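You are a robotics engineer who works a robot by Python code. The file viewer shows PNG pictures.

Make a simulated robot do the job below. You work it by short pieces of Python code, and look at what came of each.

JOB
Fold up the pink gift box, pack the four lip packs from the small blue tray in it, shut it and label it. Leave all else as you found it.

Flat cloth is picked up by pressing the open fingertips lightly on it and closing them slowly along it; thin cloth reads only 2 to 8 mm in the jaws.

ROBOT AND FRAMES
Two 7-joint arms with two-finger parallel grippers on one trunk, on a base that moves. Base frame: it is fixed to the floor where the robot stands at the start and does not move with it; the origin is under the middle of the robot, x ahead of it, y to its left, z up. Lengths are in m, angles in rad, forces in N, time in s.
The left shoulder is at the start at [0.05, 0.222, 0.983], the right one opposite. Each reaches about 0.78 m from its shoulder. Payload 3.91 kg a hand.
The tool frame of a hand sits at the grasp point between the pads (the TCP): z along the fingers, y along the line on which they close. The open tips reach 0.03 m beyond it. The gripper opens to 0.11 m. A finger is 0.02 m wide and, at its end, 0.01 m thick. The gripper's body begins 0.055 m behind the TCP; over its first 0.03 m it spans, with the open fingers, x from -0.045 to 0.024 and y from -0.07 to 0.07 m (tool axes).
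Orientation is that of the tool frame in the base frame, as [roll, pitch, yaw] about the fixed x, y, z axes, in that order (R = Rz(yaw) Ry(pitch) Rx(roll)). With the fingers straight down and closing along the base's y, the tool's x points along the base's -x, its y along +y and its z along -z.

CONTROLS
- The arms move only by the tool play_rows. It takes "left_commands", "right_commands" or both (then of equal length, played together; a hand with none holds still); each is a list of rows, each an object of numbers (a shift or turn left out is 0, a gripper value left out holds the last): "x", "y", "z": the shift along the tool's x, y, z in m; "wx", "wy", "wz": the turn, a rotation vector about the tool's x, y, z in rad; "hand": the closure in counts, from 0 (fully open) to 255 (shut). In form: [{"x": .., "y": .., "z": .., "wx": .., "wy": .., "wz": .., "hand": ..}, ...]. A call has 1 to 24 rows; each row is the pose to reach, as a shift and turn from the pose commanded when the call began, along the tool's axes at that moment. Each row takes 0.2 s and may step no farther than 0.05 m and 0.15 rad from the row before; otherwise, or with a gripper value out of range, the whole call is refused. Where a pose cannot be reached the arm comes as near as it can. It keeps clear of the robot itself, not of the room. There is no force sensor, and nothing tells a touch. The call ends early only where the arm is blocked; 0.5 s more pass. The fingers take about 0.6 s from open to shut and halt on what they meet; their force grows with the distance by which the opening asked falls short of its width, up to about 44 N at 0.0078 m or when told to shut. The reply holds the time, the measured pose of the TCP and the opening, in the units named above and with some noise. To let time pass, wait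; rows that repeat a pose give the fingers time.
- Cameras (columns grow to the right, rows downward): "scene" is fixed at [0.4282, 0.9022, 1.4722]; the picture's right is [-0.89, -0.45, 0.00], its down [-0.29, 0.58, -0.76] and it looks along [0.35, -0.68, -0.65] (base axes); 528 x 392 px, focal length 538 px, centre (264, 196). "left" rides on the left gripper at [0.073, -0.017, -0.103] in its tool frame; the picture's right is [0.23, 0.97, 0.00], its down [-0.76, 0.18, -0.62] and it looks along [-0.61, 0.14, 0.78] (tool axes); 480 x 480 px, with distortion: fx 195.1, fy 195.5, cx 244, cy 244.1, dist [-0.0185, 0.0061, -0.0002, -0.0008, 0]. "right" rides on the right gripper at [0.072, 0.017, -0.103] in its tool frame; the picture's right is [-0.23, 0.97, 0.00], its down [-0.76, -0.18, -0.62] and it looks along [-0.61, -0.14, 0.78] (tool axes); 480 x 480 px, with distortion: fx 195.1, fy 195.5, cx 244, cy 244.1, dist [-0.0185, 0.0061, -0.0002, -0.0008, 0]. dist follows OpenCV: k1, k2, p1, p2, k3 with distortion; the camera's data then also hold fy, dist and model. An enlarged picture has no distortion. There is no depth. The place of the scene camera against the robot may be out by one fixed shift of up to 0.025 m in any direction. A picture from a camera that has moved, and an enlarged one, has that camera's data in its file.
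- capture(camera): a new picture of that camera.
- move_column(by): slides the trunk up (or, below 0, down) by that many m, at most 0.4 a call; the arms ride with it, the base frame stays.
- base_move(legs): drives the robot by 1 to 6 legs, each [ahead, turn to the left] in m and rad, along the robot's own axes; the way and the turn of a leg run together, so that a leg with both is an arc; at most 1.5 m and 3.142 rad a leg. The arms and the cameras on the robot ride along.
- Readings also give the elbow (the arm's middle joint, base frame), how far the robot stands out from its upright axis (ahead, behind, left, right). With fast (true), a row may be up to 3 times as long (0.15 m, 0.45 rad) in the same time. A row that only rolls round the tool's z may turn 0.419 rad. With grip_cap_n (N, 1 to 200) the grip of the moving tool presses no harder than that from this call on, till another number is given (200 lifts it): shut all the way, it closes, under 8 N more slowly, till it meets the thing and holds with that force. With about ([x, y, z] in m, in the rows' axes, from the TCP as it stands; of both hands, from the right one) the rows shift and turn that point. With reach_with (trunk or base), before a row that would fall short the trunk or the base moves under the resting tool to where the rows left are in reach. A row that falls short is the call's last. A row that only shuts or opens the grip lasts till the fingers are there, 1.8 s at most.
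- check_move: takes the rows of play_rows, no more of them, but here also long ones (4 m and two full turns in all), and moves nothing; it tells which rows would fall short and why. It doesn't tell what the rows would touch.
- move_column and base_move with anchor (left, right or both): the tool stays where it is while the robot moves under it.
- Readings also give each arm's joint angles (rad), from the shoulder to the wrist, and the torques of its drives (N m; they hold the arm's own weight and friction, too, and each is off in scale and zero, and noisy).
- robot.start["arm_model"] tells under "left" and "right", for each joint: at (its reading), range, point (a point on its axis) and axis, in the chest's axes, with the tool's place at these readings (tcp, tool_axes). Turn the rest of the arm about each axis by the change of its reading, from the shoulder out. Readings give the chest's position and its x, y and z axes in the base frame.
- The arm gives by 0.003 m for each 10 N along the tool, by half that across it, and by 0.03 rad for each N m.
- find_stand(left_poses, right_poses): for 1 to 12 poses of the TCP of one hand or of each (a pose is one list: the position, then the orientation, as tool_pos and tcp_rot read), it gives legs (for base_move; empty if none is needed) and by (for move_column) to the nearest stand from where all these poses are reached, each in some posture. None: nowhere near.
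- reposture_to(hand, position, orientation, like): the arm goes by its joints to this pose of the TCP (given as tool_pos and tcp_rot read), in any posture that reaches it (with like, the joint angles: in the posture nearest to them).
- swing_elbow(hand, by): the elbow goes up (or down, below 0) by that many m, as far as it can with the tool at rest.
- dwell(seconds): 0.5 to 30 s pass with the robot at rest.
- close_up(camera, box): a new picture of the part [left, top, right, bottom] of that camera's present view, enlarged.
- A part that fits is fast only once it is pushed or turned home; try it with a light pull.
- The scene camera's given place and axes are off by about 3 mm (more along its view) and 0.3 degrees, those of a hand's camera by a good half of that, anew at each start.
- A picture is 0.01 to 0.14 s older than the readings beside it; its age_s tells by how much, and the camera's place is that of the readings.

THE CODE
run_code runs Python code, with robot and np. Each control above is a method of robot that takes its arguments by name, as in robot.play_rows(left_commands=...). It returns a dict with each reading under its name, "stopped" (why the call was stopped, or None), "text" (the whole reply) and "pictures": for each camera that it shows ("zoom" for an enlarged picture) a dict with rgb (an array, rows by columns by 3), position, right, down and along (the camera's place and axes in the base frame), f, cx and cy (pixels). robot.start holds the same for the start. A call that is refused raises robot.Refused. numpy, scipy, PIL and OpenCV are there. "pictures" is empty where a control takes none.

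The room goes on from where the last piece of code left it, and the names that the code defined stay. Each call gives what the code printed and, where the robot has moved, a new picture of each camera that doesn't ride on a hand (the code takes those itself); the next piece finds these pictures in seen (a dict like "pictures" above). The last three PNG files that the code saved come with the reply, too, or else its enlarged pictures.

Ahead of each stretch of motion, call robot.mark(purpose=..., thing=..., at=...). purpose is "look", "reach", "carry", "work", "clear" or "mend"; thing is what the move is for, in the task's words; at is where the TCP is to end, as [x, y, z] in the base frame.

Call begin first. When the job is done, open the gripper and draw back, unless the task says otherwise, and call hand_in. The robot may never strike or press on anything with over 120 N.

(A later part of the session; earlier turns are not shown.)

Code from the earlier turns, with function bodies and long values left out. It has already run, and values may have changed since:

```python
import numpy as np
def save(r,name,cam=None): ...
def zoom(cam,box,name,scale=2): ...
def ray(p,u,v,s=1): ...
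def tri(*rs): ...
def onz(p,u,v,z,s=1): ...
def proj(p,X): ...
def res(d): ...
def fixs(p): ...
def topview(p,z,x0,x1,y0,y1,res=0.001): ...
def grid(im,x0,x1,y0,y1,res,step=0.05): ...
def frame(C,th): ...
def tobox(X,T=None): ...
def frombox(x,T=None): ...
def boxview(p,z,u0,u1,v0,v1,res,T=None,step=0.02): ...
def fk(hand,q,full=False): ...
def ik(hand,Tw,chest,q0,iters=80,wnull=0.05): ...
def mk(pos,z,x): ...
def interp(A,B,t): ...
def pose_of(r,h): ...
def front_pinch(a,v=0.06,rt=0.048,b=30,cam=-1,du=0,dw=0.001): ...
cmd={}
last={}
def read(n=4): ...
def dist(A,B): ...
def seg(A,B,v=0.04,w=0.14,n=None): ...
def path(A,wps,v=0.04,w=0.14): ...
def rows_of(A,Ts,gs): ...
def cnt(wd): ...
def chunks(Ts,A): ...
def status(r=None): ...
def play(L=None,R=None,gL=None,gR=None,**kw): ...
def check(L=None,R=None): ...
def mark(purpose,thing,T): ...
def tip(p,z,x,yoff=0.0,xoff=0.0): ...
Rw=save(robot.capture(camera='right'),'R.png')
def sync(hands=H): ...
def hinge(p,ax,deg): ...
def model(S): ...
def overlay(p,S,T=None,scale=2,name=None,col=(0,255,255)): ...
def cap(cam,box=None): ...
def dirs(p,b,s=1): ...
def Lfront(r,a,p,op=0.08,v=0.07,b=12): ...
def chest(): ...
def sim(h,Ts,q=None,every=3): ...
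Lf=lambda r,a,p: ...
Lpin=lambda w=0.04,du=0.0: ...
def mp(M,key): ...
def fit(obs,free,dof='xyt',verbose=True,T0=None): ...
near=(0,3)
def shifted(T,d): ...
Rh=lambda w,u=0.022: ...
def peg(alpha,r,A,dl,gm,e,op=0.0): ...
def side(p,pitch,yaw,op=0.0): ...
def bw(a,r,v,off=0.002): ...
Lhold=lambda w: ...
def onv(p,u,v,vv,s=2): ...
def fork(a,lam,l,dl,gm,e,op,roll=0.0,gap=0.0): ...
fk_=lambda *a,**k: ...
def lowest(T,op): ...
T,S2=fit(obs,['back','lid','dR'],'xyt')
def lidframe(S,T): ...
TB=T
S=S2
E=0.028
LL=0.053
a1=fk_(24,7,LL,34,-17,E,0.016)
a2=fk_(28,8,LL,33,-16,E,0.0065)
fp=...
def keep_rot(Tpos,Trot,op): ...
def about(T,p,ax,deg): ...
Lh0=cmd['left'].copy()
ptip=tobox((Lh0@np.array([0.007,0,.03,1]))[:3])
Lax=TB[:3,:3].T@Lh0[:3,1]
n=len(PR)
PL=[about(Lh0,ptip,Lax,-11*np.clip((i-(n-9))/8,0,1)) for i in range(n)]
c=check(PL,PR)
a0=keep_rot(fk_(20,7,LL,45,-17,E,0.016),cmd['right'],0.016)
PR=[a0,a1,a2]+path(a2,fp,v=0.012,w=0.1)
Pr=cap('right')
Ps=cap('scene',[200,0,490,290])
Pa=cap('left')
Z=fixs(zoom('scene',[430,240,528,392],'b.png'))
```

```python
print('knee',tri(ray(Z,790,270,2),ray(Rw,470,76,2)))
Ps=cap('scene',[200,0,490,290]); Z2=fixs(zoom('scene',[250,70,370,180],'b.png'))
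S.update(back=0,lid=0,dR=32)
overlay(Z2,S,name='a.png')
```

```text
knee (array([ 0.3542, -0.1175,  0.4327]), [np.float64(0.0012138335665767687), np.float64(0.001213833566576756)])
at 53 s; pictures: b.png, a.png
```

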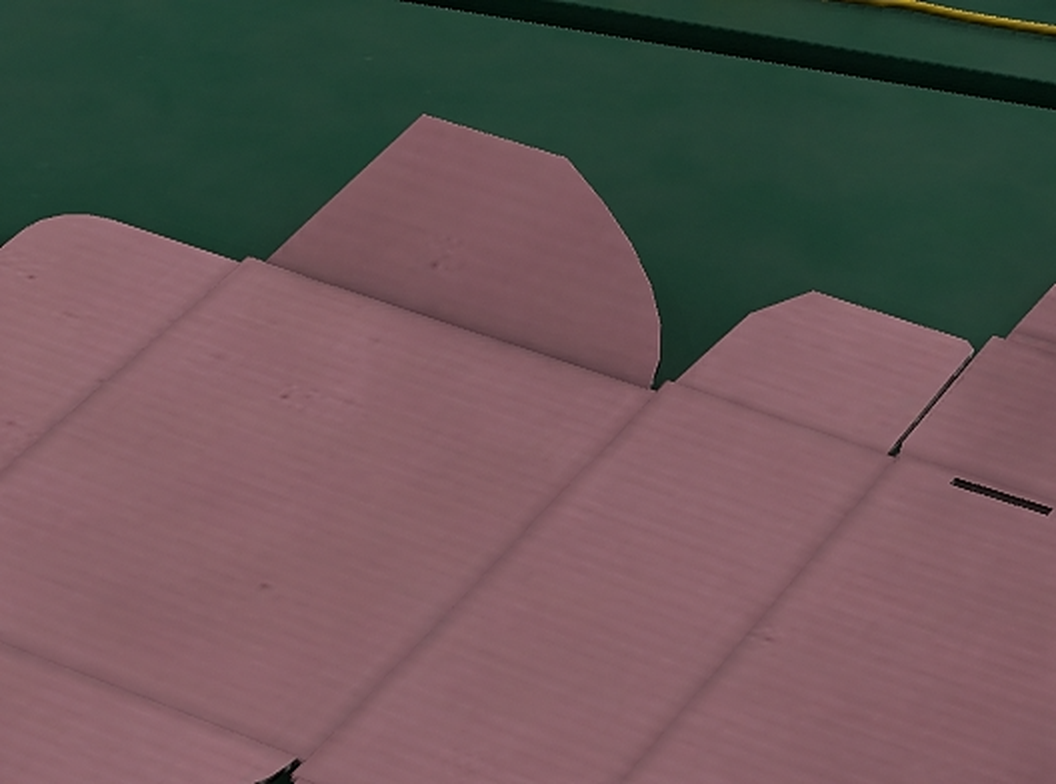

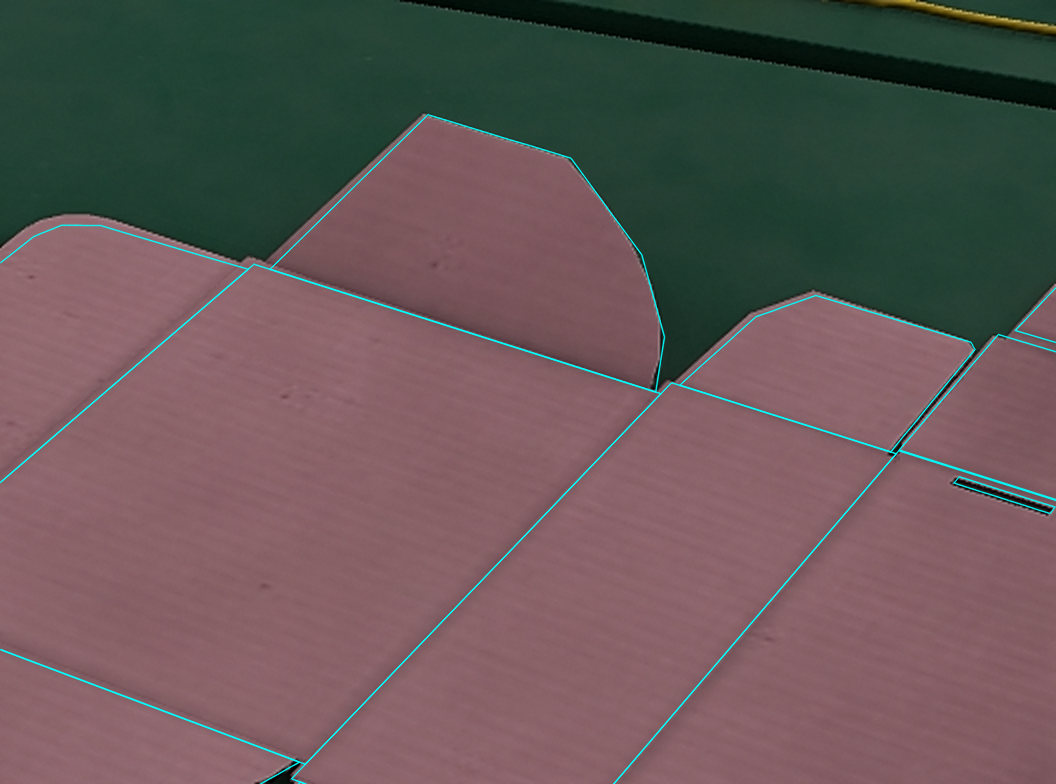

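```python
GM=-10; E=0.033; LL=0.07
def clamp(a,lam,dl,op=0.0025,e=None,l=None,gap=0.0,dr=0.0):
    T=fk_(a,lam,(LL if l is None else l),dl,GM,(E if e is None else e),op,gap=gap)
    ar=np.radians(a); return shifted(T,TB[:3,:3]@np.array([np.cos(ar),0,np.sin(ar)])*dr)
C0=clamp(0.5,0,31,op=0.03,e=0.10,l=0.058,gap=0.014); C1=clamp(0.5,0,31,op=0.03,e=0.058,l=0.0655,gap=0.011); C2=clamp(0.5,0,31,op=0.016,gap=0.0065)
print(lowest(C1,0.03),lowest(C2,0.016))
sched=[(12,3,31),(26,7,30),(42,10,28),(58,12,25),(74,14,22),(90,15,17),(104,14,11),(118,8,4),(130,-2,-2),(140,-10,-6),(147,-15,-8)]
cp=[clamp(a,l_,d,dr=0.001) for a,l_,d in sched]
for T in cp[-3:]: print(lowest(T,0.003))
ch=chest(); ch[0,3]+=0.07; q=np.array(last['r']['right_joint angles'])
for i,T in enumerate(path(shifted(cmd['right'],[0.07,0,0]),[C0,C1,C2]+cp)):
    q,err,P=ik('right',T,ch,q,25)
    if i%3==0 or err[0]>0.001: print(i,np.round(q,2),np.round(err,3),np.round(P[3],2),np.round(P[5],2))
print(ik('left',cmd['left'],ch,last['r']['left_joint angles'])[:2])
```

```text
(array([ 0.2206, -0.1781,  0.0105]), np.float64(0.010463877878222672), np.float64(0.022074501486325726)) (array([ 0.2251, -0.1543,  0.0015]), np.float64(0.0014847916727972477), np.float64(0.007095472644115697))
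(array([-0.0334, -0.2325,  0.0544]), np.float64(0.10503945797176673), np.float64(0.054448757593207886))
(array([-0.037 , -0.2361,  0.0472]), np.float64(0.09465888758876406), np.float64(0.04724689807249105))
(array([-0.0397, -0.2377,  0.0399]), np.float64(0.08569489364845173), np.float64(0.03991200624422664))
0 [ 0.47  0.93 -0.6   1.59 -0.77  0.81 -1.73] [0. 0.] [ 0.38 -0.45  0.96] [ 0.65 -0.37  0.94]
3 [ 0.6   0.95 -0.75  1.5  -0.78  0.79 -1.33] [0. 0.] [ 0.4  -0.46  0.97] [ 0.67 -0.38  0.94]
6 [ 0.76  0.93 -0.9   1.36 -0.81  0.84 -0.92] [0. 0.] [ 0.42 -0.45  0.99] [ 0.7  -0.39  0.95]
9 [ 0.92  0.86 -1.02  1.15 -0.82  0.96 -0.55] [0. 0.] [ 0.45 -0.44  1.  ] [ 0.73 -0.4   0.95]
12 [ 1.06  0.72 -1.12  0.82 -0.82  1.16 -0.25] [0. 0.] [ 0.49 -0.41  1.01] [ 0.77 -0.41  0.95]
15 [ 1.1   0.55 -1.16  0.59 -0.83  1.2  -0.19] [0. 0.] [ 0.52 -0.36  1.  ] [ 0.8  -0.38  0.93]
18 [ 1.    0.68 -1.11  0.95 -0.84  0.93 -0.28] [0. 0.] [ 0.49 -0.4   0.99] [ 0.77 -0.36  0.93]
21 [ 0.84  0.83 -0.98  1.27 -0.81  0.72 -0.51] [0. 0.] [ 0.45 -0.43  0.98] [ 0.72 -0.36  0.94]
24 [ 0.61  0.89 -0.75  1.49 -0.71  0.62 -0.89] [0. 0.] [ 0.41 -0.45  0.96] [ 0.68 -0.36  0.94]
27 [ 0.36  0.86 -0.5   1.6  -0.61  0.68 -1.3 ] [0. 0.] [ 0.37 -0.44  0.93] [ 0.65 -0.36  0.92]
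30 [ 0.18  0.78 -0.31  1.64 -0.57  0.84 -1.67] [0. 0.] [ 0.34 -0.43  0.91] [ 0.62 -0.36  0.9 ]
33 [ 0.11  0.71 -0.22  1.62 -0.57  1.06 -1.97] [0. 0.] [ 0.33 -0.41  0.89] [ 0.61 -0.37  0.88]
36 [ 0.12  0.69 -0.2   1.57 -0.65  1.33 -2.21] [0. 0.] [ 0.33 -0.41  0.89] [ 0.61 -0.38  0.87]
39 [ 0.17  0.72 -0.24  1.55 -0.77  1.52 -2.28] [0. 0.] [ 0.34 -0.41  0.9 ] [ 0.62 -0.38  0.88]
(array([ 1.4461,  0.237 , -2.0507,  2.1299, -2.524 ,  1.4128, -1.1604]), (np.float64(3.8398173694200004e-16), np.float64(1.908072423273408e-15)))
at 53 s; pictures: none, as the robot has not moved
```

```python
mark('mend','pink gift box lid',C2)
Lkeep=cmd['left'].copy()
r=robot.base_move(legs=[[0.07,0.0]],anchor='left'); last['r']=r; print(r['text'])
sync(['right']); status()
```

```text
time_s: 54.5
left_tool_pos: [0.5798, 0.0074, 0.8132]
left_tcp_rot: [-3.141, 0.595, 2.994]
left_grip_width: 0.1103
left_joint angles: [1.487, 0.22, -2.066, 2.142, -2.51, 1.415, -1.122]
left_joint torques: [3.32, -2.63, -0.1, 1.57, 1.34, -1.32, -0.12]
left_elbow: [0.5722, 0.2694, 1.0828]
right_tool_pos: [0.7223, -0.1868, 0.9113]
right_tcp_rot: [1.89, -1.141, 2.462]
right_grip_width: 0.0069
right_joint angles: [0.431, 0.902, -0.562, 1.604, -0.771, 0.826, -1.869]
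right_joint torques: [12.06, 4.55, 4.32, 4.74, 0.65, -0.16, 0.07]
right_elbow: [0.3783, -0.4498, 0.9487]
trunk travel left (down, up): [-0.359, 0.124]
robot x, y, heading: [0.233, -0.0005, 0.002]
stands out: [0.527, 0.293, 0.339, 0.521]
chest position: [0.2283, 0.0, 1.1162]
chest axes: [[1.0, 0.0017, 0.0012], [-0.0017, 1.0, -0.0004], [-0.0012, 0.0004, 1.0]]
left tcp(box) [-0.056   0.0167  0.0302] err mm [ 0.5 -0.   8.2] rot err 0.021 grip 0.1103 q [ 1.49  0.22 -2.07  2.14 -2.51  1.42 -1.12] elbow [0.5722, 0.2694, 1.0828]
right tcp(box) [ 0.1019 -0.1652  0.1283] err mm [0. 0. 0.] rot err 0.0 grip 0.0069 q [ 0.43  0.9  -0.56  1.6  -0.77  0.83 -1.87] elbow [0.3783, -0.4498, 0.9487]
t 54.5 chest [0.2283, 0.0, 1.1162] stopped None
at 55 s; pictures: scene
```

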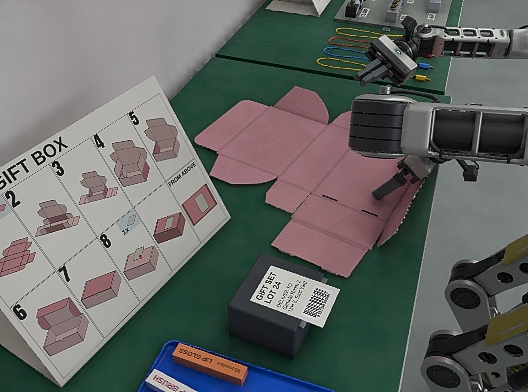

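```python
def family(h,T,q0,n=14,step=0.12):
    out=[]
    for sg in (1,-1):
        q=np.array(q0,float); prev=None
        for i in range(n):
            Tt,P,A=fk(h,q,True); J=np.vstack([np.cross(A,Tt[:3,3]-P).T,A.T]); nv=np.linalg.svd(J)[2][-1]
            if prev is None: nv*=sg*np.sign(nv[0])
            elif nv@prev<0: nv=-nv
            prev=nv; q,err,P=ik(h,T,chest(),q+step*nv*2,10,0)
            if err[0]>0.002: break
            out.append((sg*(i+1),q.copy(),P))
    return sorted(out,key=lambda t:t[0])
def lidclear(P,a=147,lam=-15):
    M=model(dict(S,back=a,lid=lam,tuck=0,dL=0)); pts=[]
    for n in ('lid','tuck','dL'):
        p=np.vstack([M[n],M[n][:1]]); pts.append(np.vstack([np.linspace(x,y,10) for x,y in zip(p[:-1],p[1:])]))
    pts=frombox(np.vstack(pts)); fa=np.linspace(P[3],P[5],20)
    return np.linalg.norm(pts[:,None]-fa[None],axis=2).min()
for i,q,P in family('left',cmd['left'],last['r']['left_joint angles']):
    print(i,np.round(q,2),np.round(P[3],3),'clear',[round(lidclear(P,a,l),3) for a,l in ((118,8),(130,-2),(147,-15))])
```

```text
-5 [ 0.82  0.36 -1.48  2.13 -2.85  1.69 -1.73] [0.487 0.309 0.922] clear [np.float64(0.105), np.float64(0.081), np.float64(0.042)]
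-4 [ 0.94  0.37 -1.59  2.13 -2.78  1.66 -1.62] [0.509 0.31  0.949] clear [np.float64(0.102), np.float64(0.078), np.float64(0.039)]
-3 [ 1.08  0.35 -1.72  2.13 -2.7   1.6  -1.49] [0.529 0.307 0.979] clear [np.float64(0.091), np.float64(0.067), np.float64(0.028)]
-2 [ 1.22  0.33 -1.84  2.13 -2.63  1.54 -1.37] [0.546 0.3   1.011] clear [np.float64(0.079), np.float64(0.055), np.float64(0.017)]
-1 [ 1.35  0.28 -1.96  2.13 -2.57  1.47 -1.26] [0.56  0.288 1.045] clear [np.float64(0.066), np.float64(0.043), np.float64(0.006)]
1 [ 1.6   0.15 -2.18  2.13 -2.46  1.3  -1.02] [0.575 0.251 1.114] clear [np.float64(0.042), np.float64(0.021), np.float64(0.008)]
2 [ 1.72  0.06 -2.28  2.13 -2.42  1.2  -0.9 ] [0.575 0.225 1.147] clear [np.float64(0.035), np.float64(0.016), np.float64(0.004)]
3 [ 1.83 -0.04 -2.37  2.13 -2.39  1.1  -0.77] [0.569 0.196 1.177] clear [np.float64(0.034), np.float64(0.02), np.float64(0.007)]
4 [ 1.93 -0.16 -2.45  2.13 -2.37  0.99 -0.64] [0.557 0.164 1.204] clear [np.float64(0.041), np.float64(0.024), np.float64(0.007)]
5 [ 2.02 -0.27 -2.52  2.13 -2.37  0.89 -0.51] [0.54  0.131 1.225] clear [np.float64(0.048), np.float64(0.03), np.float64(0.012)]
at 55 s; pictures: none, as the robot has not moved
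```

```python
mark('mend','pink gift box lid (clear its way)',cmd['left'])
r=robot.swing_elbow(hand='left',by=-0.12); last['r']=r; status()
way=shifted(interp(cmd['right'],C0,0.6),[0,-0.015,0.025])
PR=path(cmd['right'],[way,C0,(C1,0.015),(C2,0.009)],v=0.03)
c=check(R=PR)
if 'every row' in c['text']:
    mark('mend','pink gift box lid',C2)
    play(R=PR,gR={1:0.03,len(PR)-3:0.016}); status(); print(last['r']['left_joint torques'])
    Pr=cap('right'); Z=cap('right',[170,130,330,290]); Z2=cap('scene',[250,50,380,180])
    S.update(back=0.5,dR=31)
    overlay(Z,S,name='a.png'); overlay(Z2,S,name='b.png')
```

```text
left tcp(box) [-0.0571  0.0169  0.0305] err mm [-0.5  0.2  8.5] rot err 0.022 grip 0.1102 q [ 0.99  0.36 -1.63  2.14 -2.77  1.67 -1.57] elbow [0.5165, 0.308, 0.9588]
right tcp(box) [ 0.1023 -0.1654  0.1282] err mm [ 0.4 -0.3 -0.1] rot err 0.002 grip 0.0069 q [ 0.43  0.9  -0.56  1.6  -0.77  0.83 -1.87] elbow [0.3774, -0.4507, 0.9489]
t 55.8 chest [0.2298, 0.0006, 1.1182] stopped None
every row is in reach
left tcp(box) [-0.0571  0.0169  0.0305] err mm [-0.5  0.2  8.5] rot err 0.022 grip 0.1102 q [ 0.98  0.36 -1.63  2.14 -2.77  1.67 -1.57] elbow [0.5165, 0.308, 0.9588]
right tcp(box) [ 0.2298 -0.1723  0.0334] err mm [ 0.3 -0.4  0.3] rot err 0.009 grip 0.0156 q [ 1.1   0.44 -1.12  0.45 -0.87  1.22 -0.23] elbow [0.5306, -0.3343, 0.9991]
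t 60.5 chest [0.2298, 0.0005, 1.1181] stopped None
[6.68, -1.4, 4.5, 2.73, -0.16, 0.07, 0.09]
at 60 s; pictures: scene, a.png, b.png
```

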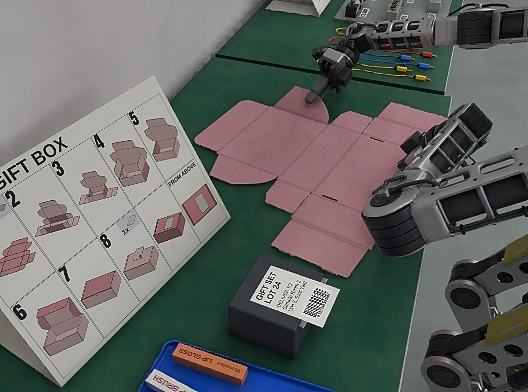

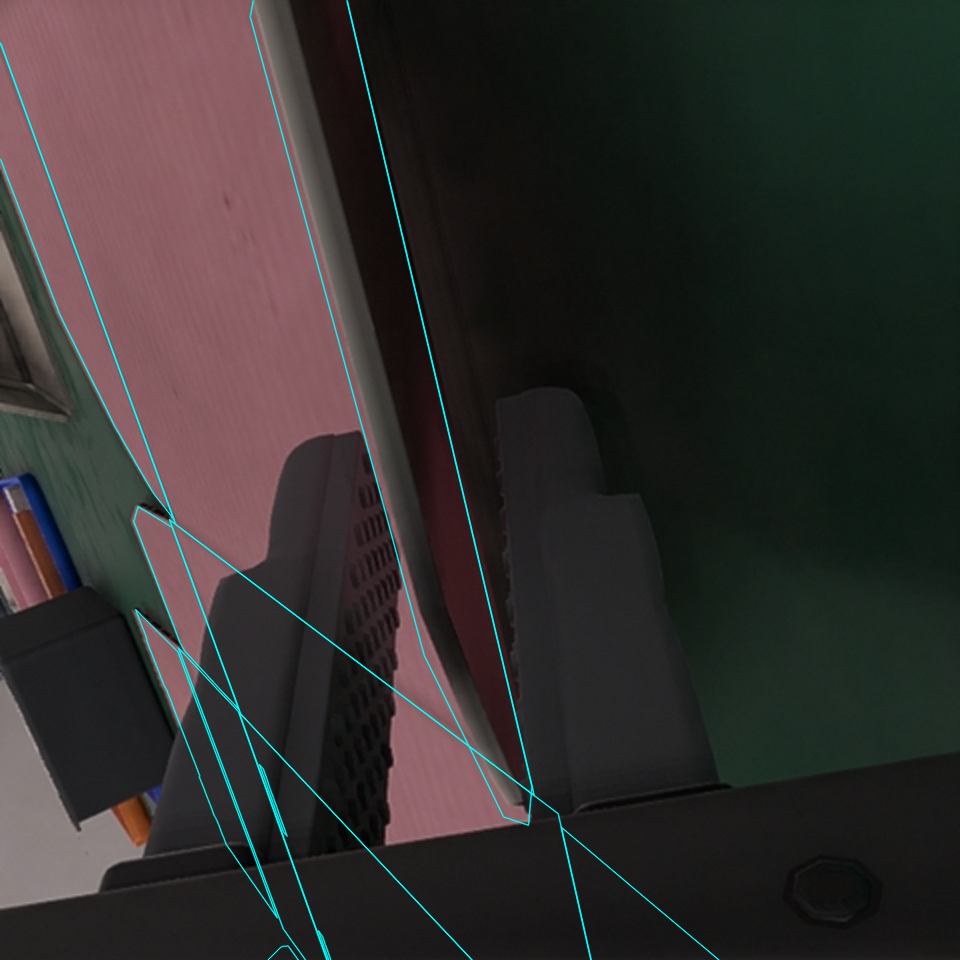

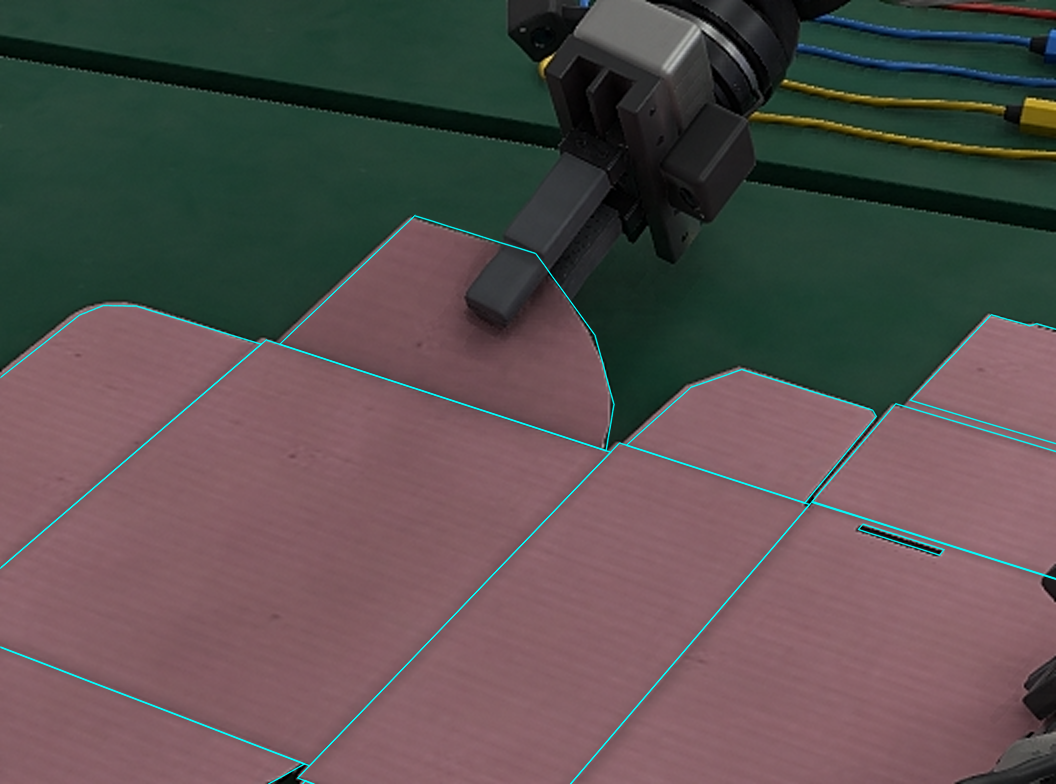

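```python
Cc=clamp(0.5,0,31)
mark('work','pink gift box back wall',cp[5])
play(R=[Cc],gR={0:0.0},grip_cap_n=28); status()
assert 0.0008<last['r']['right_grip_width']<0.005
sched=[(12,3,31),(26,7,30),(42,10,28),(58,12,25),(74,14,22),(90,15,17),(104,14,11),(118,8,5),(130,-3,0),(140,-12,-3),(147,-18,-4)]
cp=[clamp(a,l_,d,dr=0.001) for a,l_,d in sched]
play(R=path(Cc,cp[:6],v=0.014,w=0.1)); status(); print(last['r']['right_joint torques'])
Pr=cap('right'); Ps=cap('scene',[200,0,490,290])
S.update(back=90,lid=15,dR=17)
overlay(Pr,S,name='b.png'); overlay(Ps,S,name='c.png')
```

```text
left tcp(box) [-0.0571  0.0169  0.0305] err mm [-0.5  0.2  8.5] rot err 0.024 grip 0.1103 q [ 0.98  0.36 -1.63  2.14 -2.77  1.67 -1.57] elbow [0.5165, 0.308, 0.9588]
right tcp(box) [ 0.2307 -0.1712  0.0329] err mm [1.2 0.8 0.1] rot err 0.006 grip 0.0021 q [ 1.1   0.44 -1.12  0.45 -0.87  1.22 -0.24] elbow [0.5324, -0.331, 0.9984]
t 61.2 chest [0.2296, 0.0007, 1.1181] stopped None
left tcp(box) [-0.0571  0.0169  0.0306] err mm [-0.5  0.2  8.6] rot err 0.022 grip 0.1103 q [ 0.99  0.36 -1.62  2.14 -2.77  1.67 -1.57] elbow [0.5182, 0.3091, 0.9581]
right tcp(box) [ 0.0484 -0.1786  0.1416] err mm [-0.9 -0.6  0.6] rot err 0.012 grip 0.0022 q [ 0.1   0.7  -0.2   1.63 -0.6   1.07 -1.94] elbow [0.3223, -0.4107, 0.8893]
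t 66.3 chest [0.2301, 0.0, 1.1168] stopped None
[10.74, 4.77, 3.1, 6.13, 0.82, 0.26, -0.09]
at 66 s; pictures: scene, b.png, c.png
```

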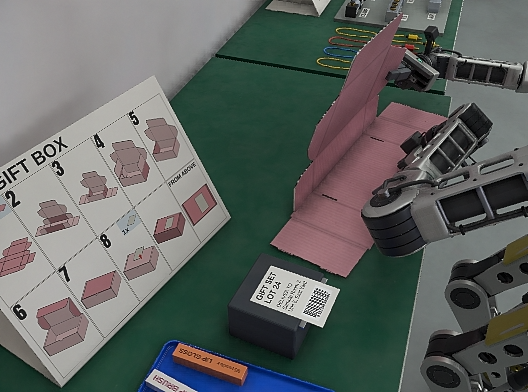

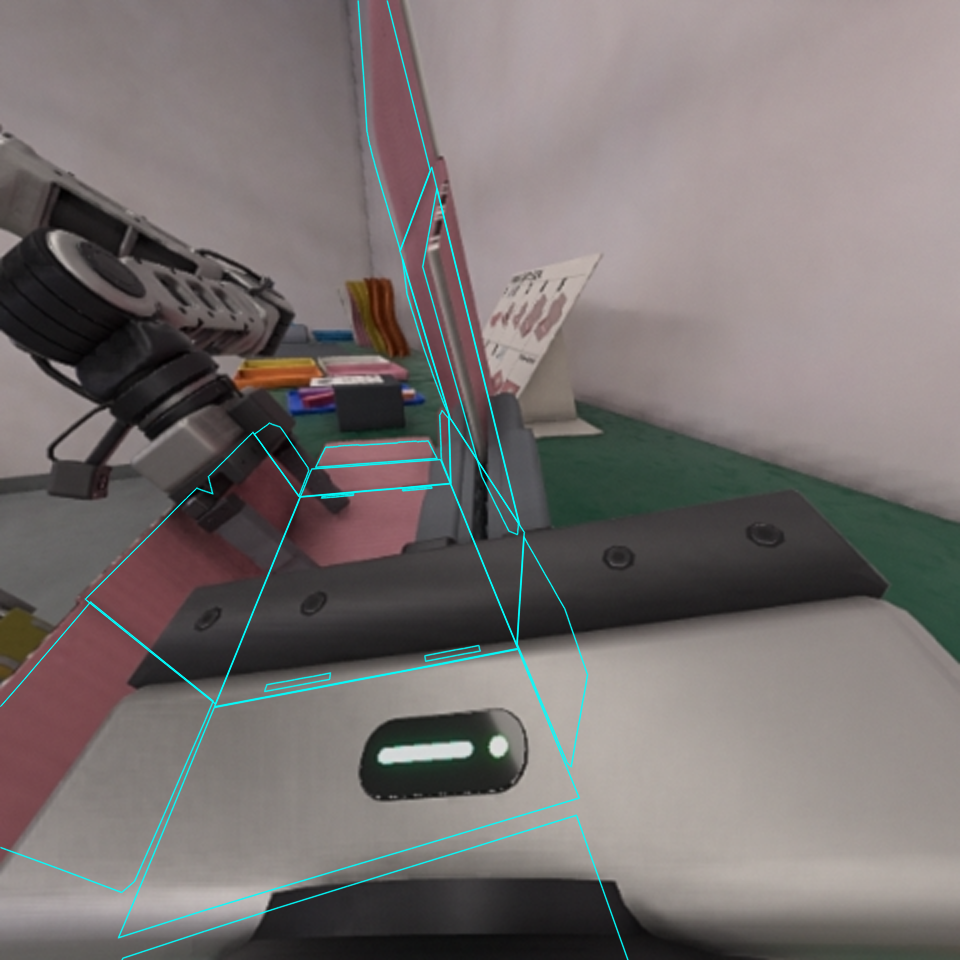

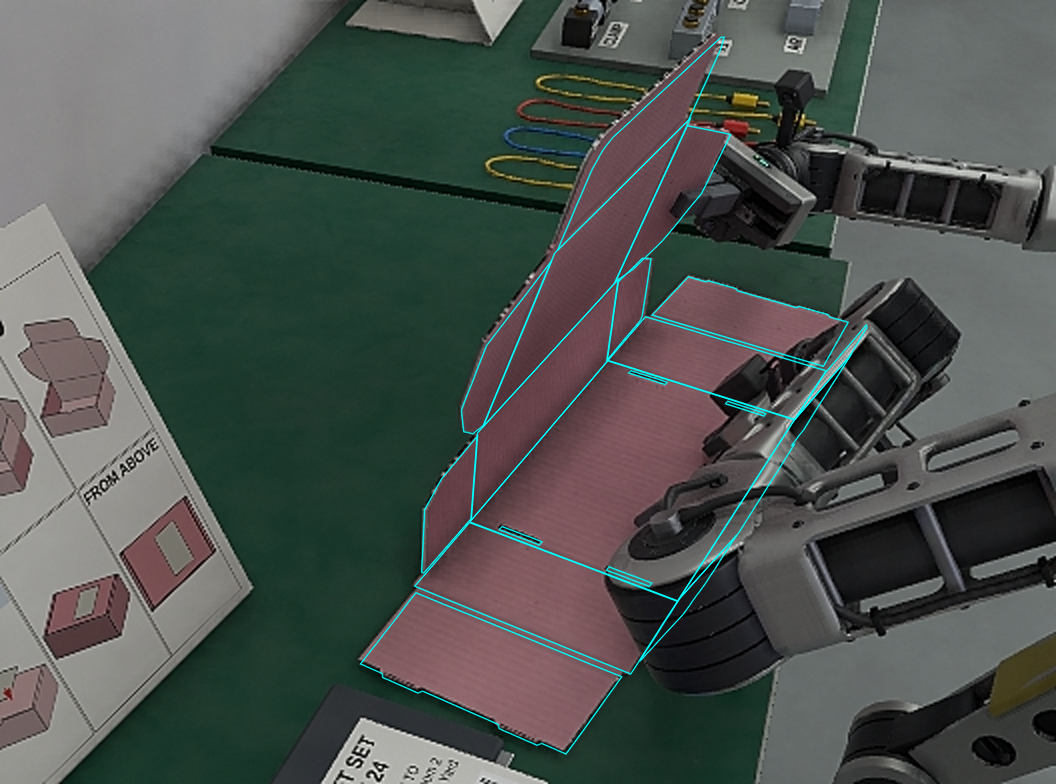

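```python
mark('work','pink gift box back wall',cp[-1])
play(R=path(cmd['right'],cp[6:],v=0.012,w=0.1)); status(); print(last['r']['right_joint torques'])
Pr=cap('right'); Ps=cap('scene',[200,0,490,290])
S.update(back=147,lid=-18,dR=-4)
overlay(Pr,S,name='b.png'); overlay(Ps,S,name='c.png')
```

```text
left tcp(box) [-0.057   0.017   0.0305] err mm [-0.4  0.3  8.5] rot err 0.023 grip 0.1103 q [ 0.99  0.36 -1.62  2.14 -2.77  1.67 -1.57] elbow [0.5182, 0.3091, 0.9581]
right tcp(box) [-0.0246 -0.1807  0.1027] err mm [-1.2 -0.3  3.9] rot err 0.027 grip 0.0031 q [ 0.11  0.72 -0.23  1.56 -0.74  1.49 -2.33] elbow [0.3244, -0.4157, 0.8946]
t 69.1 chest [0.2293, 0.001, 1.1178] stopped None
[5.43, 4.99, 1.42, 1.68, -1.22, -0.29, 0.87]
at 69 s; pictures: scene, b.png, c.png
```

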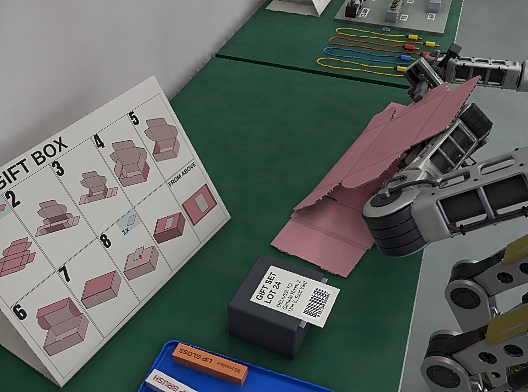

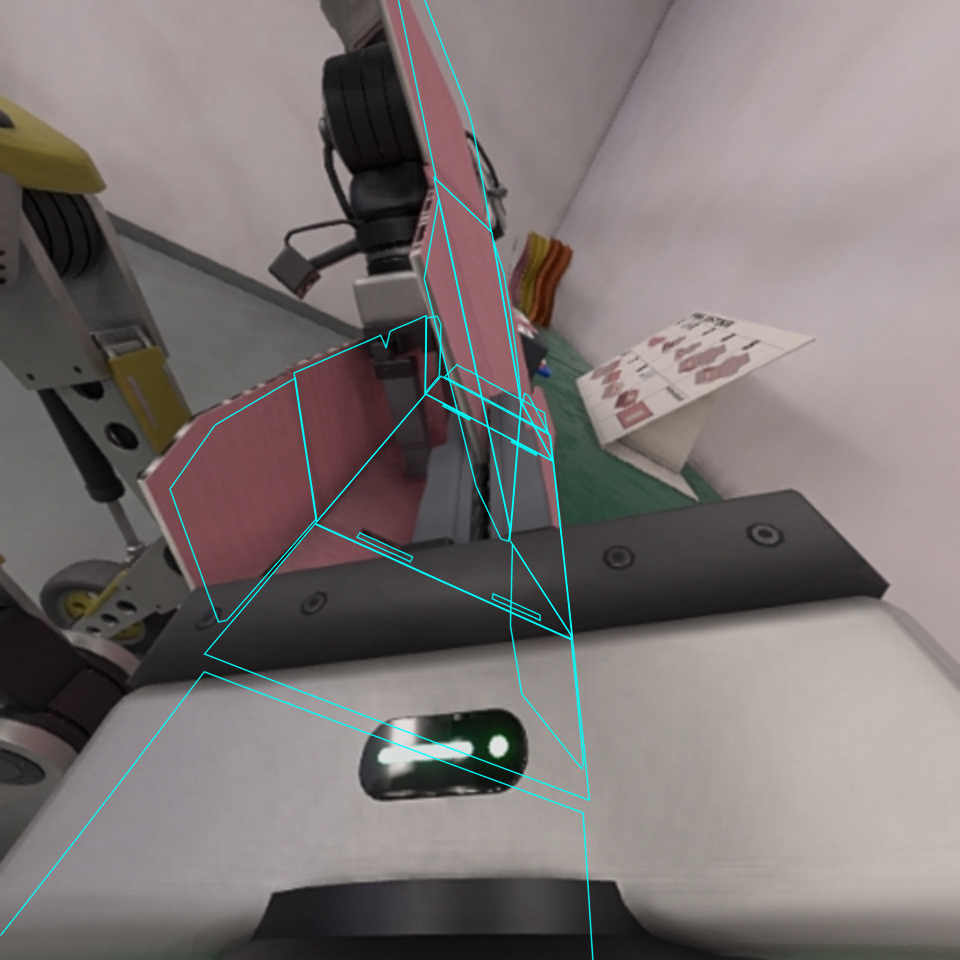

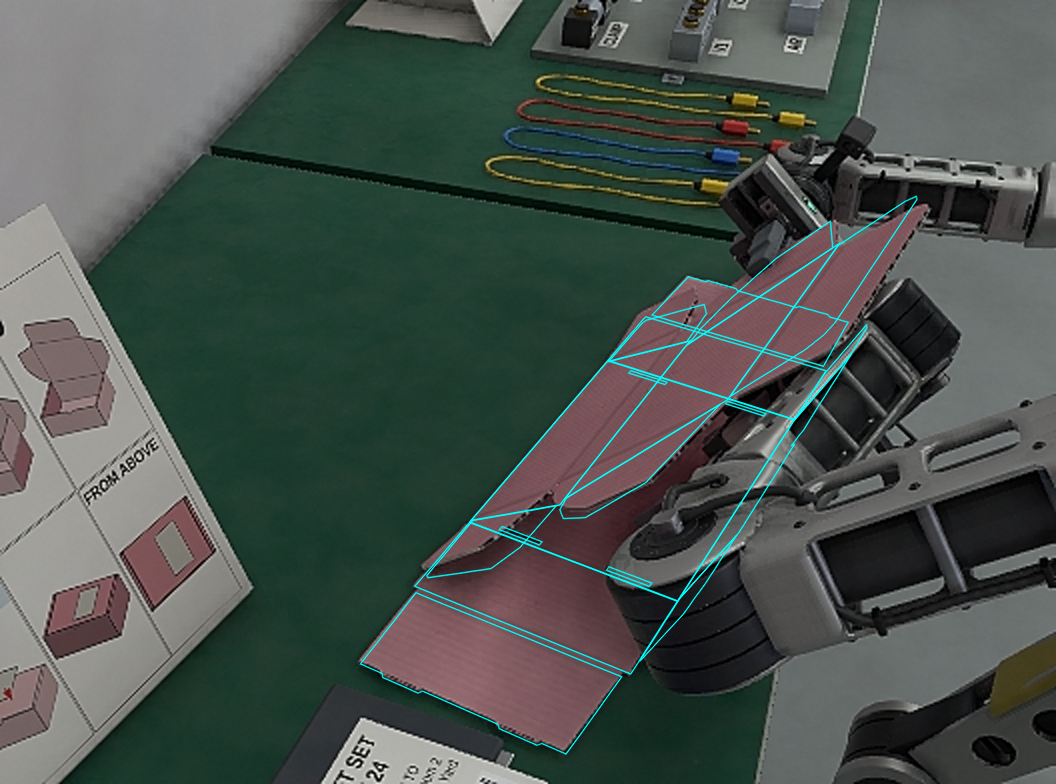

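```python
Z=fixs(zoom('scene',[285,130,395,240],'a.png')); Z2=fixs(zoom('scene',[370,50,490,170],'b.png'))
```

```text
at 69 s; pictures: a.png, b.png
```

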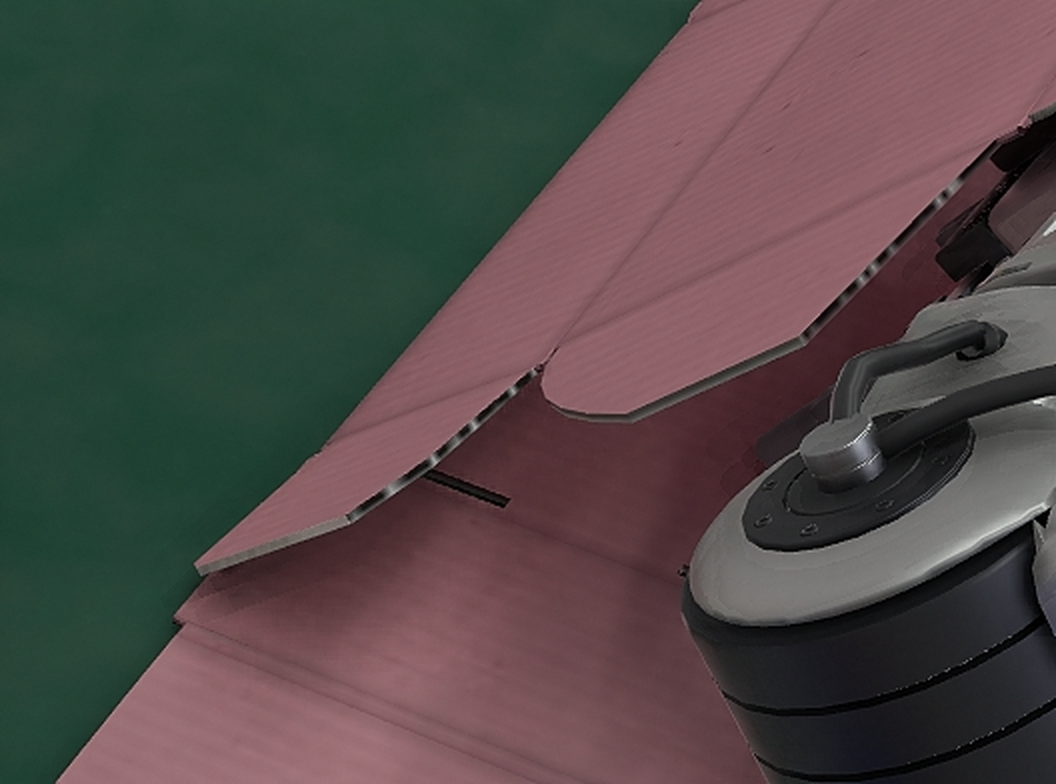

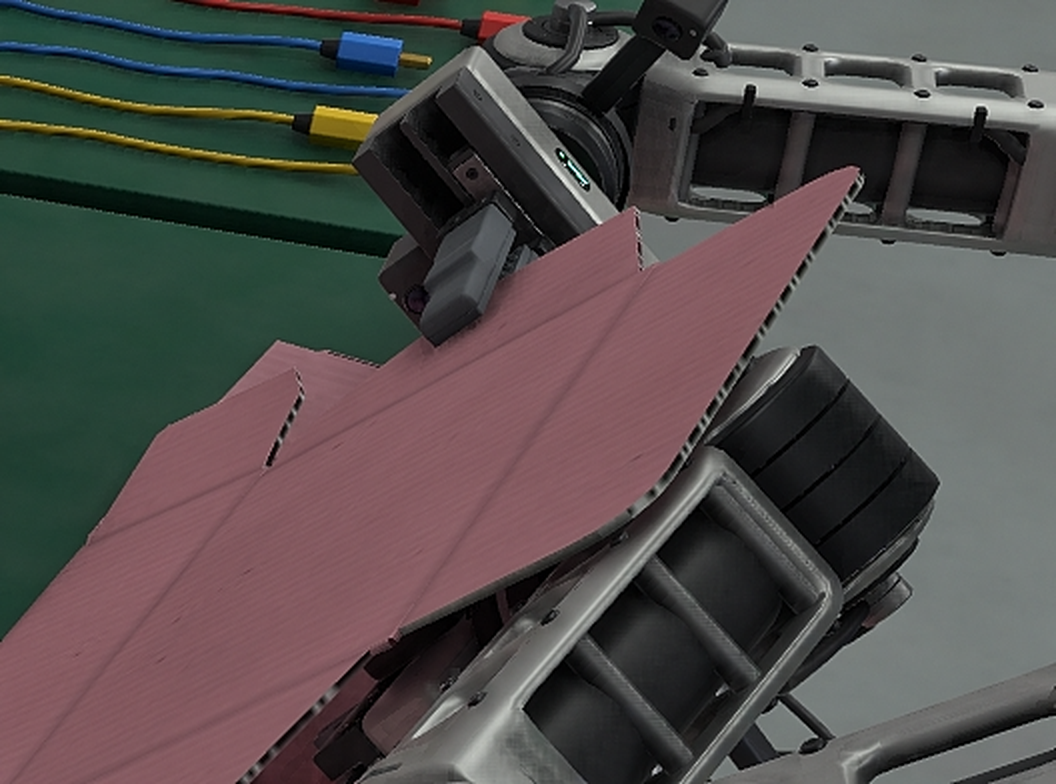

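```python
obs=[(Z,('eBL',3),352,522),(Z,('eBL',2),203,574),(Z,('back',2),545,366),(Z,('dL',4),806,344),(Z,('dL',3),634,422),(Z2,('lid',2),396,641),(Z2,('back',1),270,468),(Z2,('dR',4),640,213),(Z2,('eBR',3),300,376),(Z,('slotL1',near),508,503),(Z,('oL',2),178,620)]
T,S2=fit(obs,['back','lid','dR','dL','eBL'],'xyt'); T,S2=fit(obs,['back','lid','dR','dL','eBL'],'')
```

```text
{'x': np.float64(-0.4), 'y': np.float64(-1.3), 't': np.float64(0.4)} {'back': np.float64(138.8), 'lid': np.float64(-4.3), 'dR': np.float64(0.6), 'dL': np.float64(1.5), 'eBL': np.float64(-4.8)} res mm [0.5 0.3 0.6 0.3 0.5 0.6 1.8 0.8 3.  1.4 1.3]
centre [ 0.6338 -0.0151  0.783 ] yaw -4.34397295832736
{} {'back': np.float64(138.5), 'lid': np.float64(-4.1), 'dR': np.float64(0.1), 'dL': np.float64(2.4), 'eBL': np.float64(-4.0)} res mm [1.2 1.7 2.2 2.  2.1 2.4 1.7 1.  3.6 0.2 1. ]
centre [ 0.6343 -0.0138  0.783 ] yaw -4.6965661029509755
at 69 s; pictures: none, as the robot has not moved
```

```python
ret=[clamp(a,l_,d,dr=0.001) for a,l_,d in [(132,-2,0),(118,4,5),(100,8,11),(84,8,16),(72,6,20)]]
PR=path(cmd['right'],ret,v=0.02,w=0.13)
mark('work','pink gift box back wall',PR[-1])
play(R=PR); status()
out=clamp(72,6,20,op=0.05,e=0.10,l=0.058,gap=0.03)
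Lhold=lambda w,v=0.06,u=-0.028: tip([u,v,w],dirs(74,0),[-1,0,0],xoff=0.007)
up=shifted(cmd['left'],[0,0,0.016])
PL=[cmd['left']]*2+path(cmd['left'],[up,(Lhold(0.008),0.025),(Lhold(-0.0055),0.007)],w=0.12)
PR=[cmd['right']]*2+path(cmd['right'],[out],v=0.022)
c=check(PL,PR)
mark('clear','pink gift box lid',out)
play(PL,PR,gR={0:0.05}); status()
Pr=cap('right'); Ps=cap('scene',[200,0,490,290]); Pa=cap('left')
S.update(back=65,lid=3,dR=20,front=76)
overlay(Pr,S,name='b.png'); overlay(Ps,S,name='c.png'); overlay(Pa,S,name='a.png')
```

```text
left tcp(box) [-0.0566  0.0172  0.0307] err mm [-0.   0.4  8.7] rot err 0.024 grip 0.1103 q [ 0.99  0.36 -1.62  2.14 -2.77  1.67 -1.57] elbow [0.5164, 0.3056, 0.9606]
right tcp(box) [ 0.1013 -0.1766  0.1479] err mm [-0.6  0.4  1.3] rot err 0.003 grip 0.0024 q [ 0.28  0.8  -0.37  1.6  -0.62  0.84 -1.43] elbow [0.3546, -0.4327, 0.9169]
t 71.8 chest [0.2293, 0.0013, 1.1172] stopped None
every row is in reach
left tcp(box) [-0.0278  0.061   0.0339] err mm [1.8 1.  8.6] rot err 0.021 grip 0.1103 q [ 1.08  0.47 -1.48  2.02 -2.32  1.59 -1.71] elbow [0.5265, 0.3409, 0.9893]
right tcp(box) [ 0.0836 -0.2437  0.1375] err mm [ 1.1 -1.6  0. ] rot err 0.004 grip 0.0502 q [ 0.14  0.89 -0.23  1.53 -0.52  1.   -1.51] elbow [0.3309, -0.4484, 0.9314]
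t 74.8 chest [0.2295, 0.0012, 1.1174] stopped None
at 75 s; pictures: scene, b.png, c.png, a.png
```

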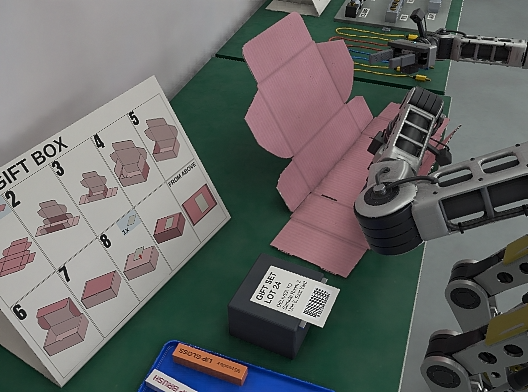

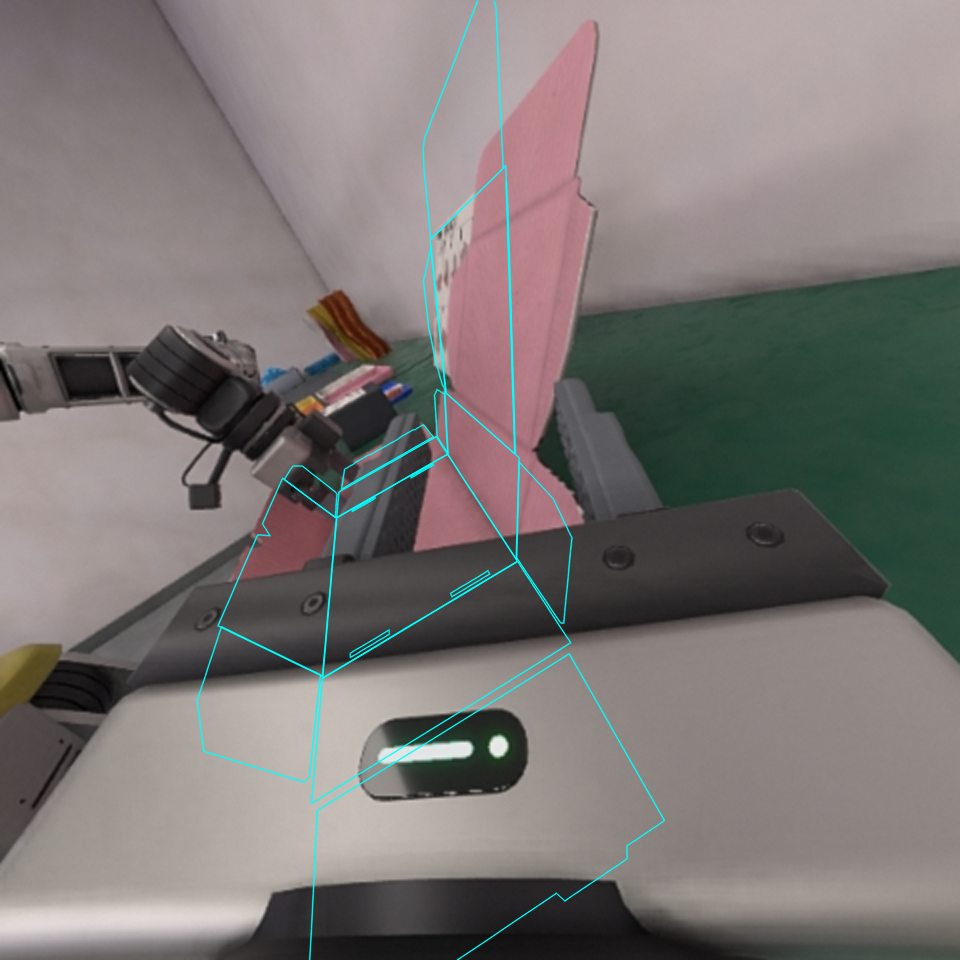

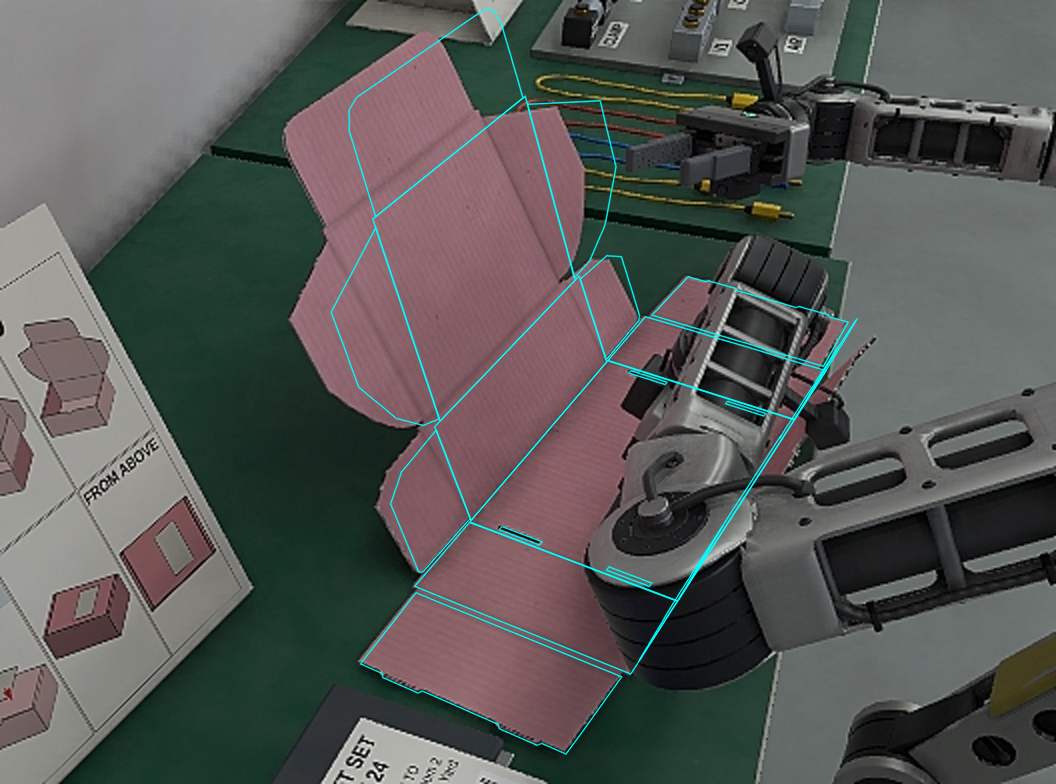

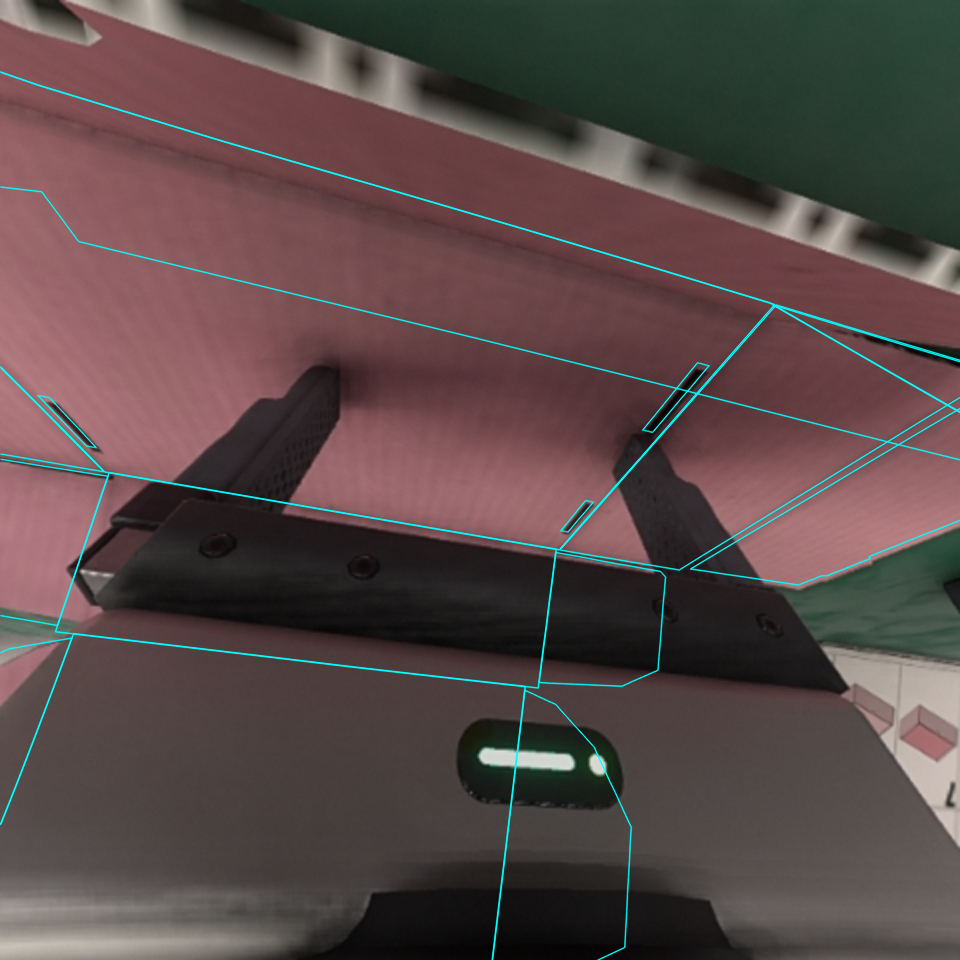

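```python
S.update(back=55,lid=0,dR=15,front=64)
obs=[(Ps,('dL',4),290,319),(Ps,('lid',2),324,229),(Ps,('lid',1),478,112),(Ps,('dR',4),557,108),(Ps,('eBL',3),377,506),(Ps,('lid',3),424,425),(Ps,('lid',0),561,281),(Ps,('iL',1),565,753),(Ps,('iL',10),360,662),(Pr,('lid',1),579,178),(Pr,('dR',4),596,208),(Pa,('front',3),95,42)]
T,S2=fit(obs,['back','lid','dR','dL','front'],'xyt')
print(fit([(Ps,('eFR',4),876,339)],['front'],'')[1]['front'])
overlay(Pa,S2,name='a.png'); overlay(Pr,S2,name='b.png'); overlay(Ps,S2,name='c.png')
```

```text
{'x': np.float64(0.7), 'y': np.float64(1.0), 't': np.float64(0.0)} {'back': np.float64(55.9), 'lid': np.float64(1.1), 'dR': np.float64(19.1), 'dL': np.float64(1.5), 'front': np.float64(66.4)} res mm [0.8 1.7 1.8 1.1 0.7 1.2 1.7 1.  1.7 0.2 0.8 6.2]
centre [ 0.635  -0.0129  0.783 ] yaw -4.689984481039615
{} {'front': np.float64(59.1)} res mm [2.1]
centre [ 0.6343 -0.0138  0.783 ] yaw -4.6965661029509755
59.05937477970055
at 75 s; pictures: a.png, b.png, c.png
```

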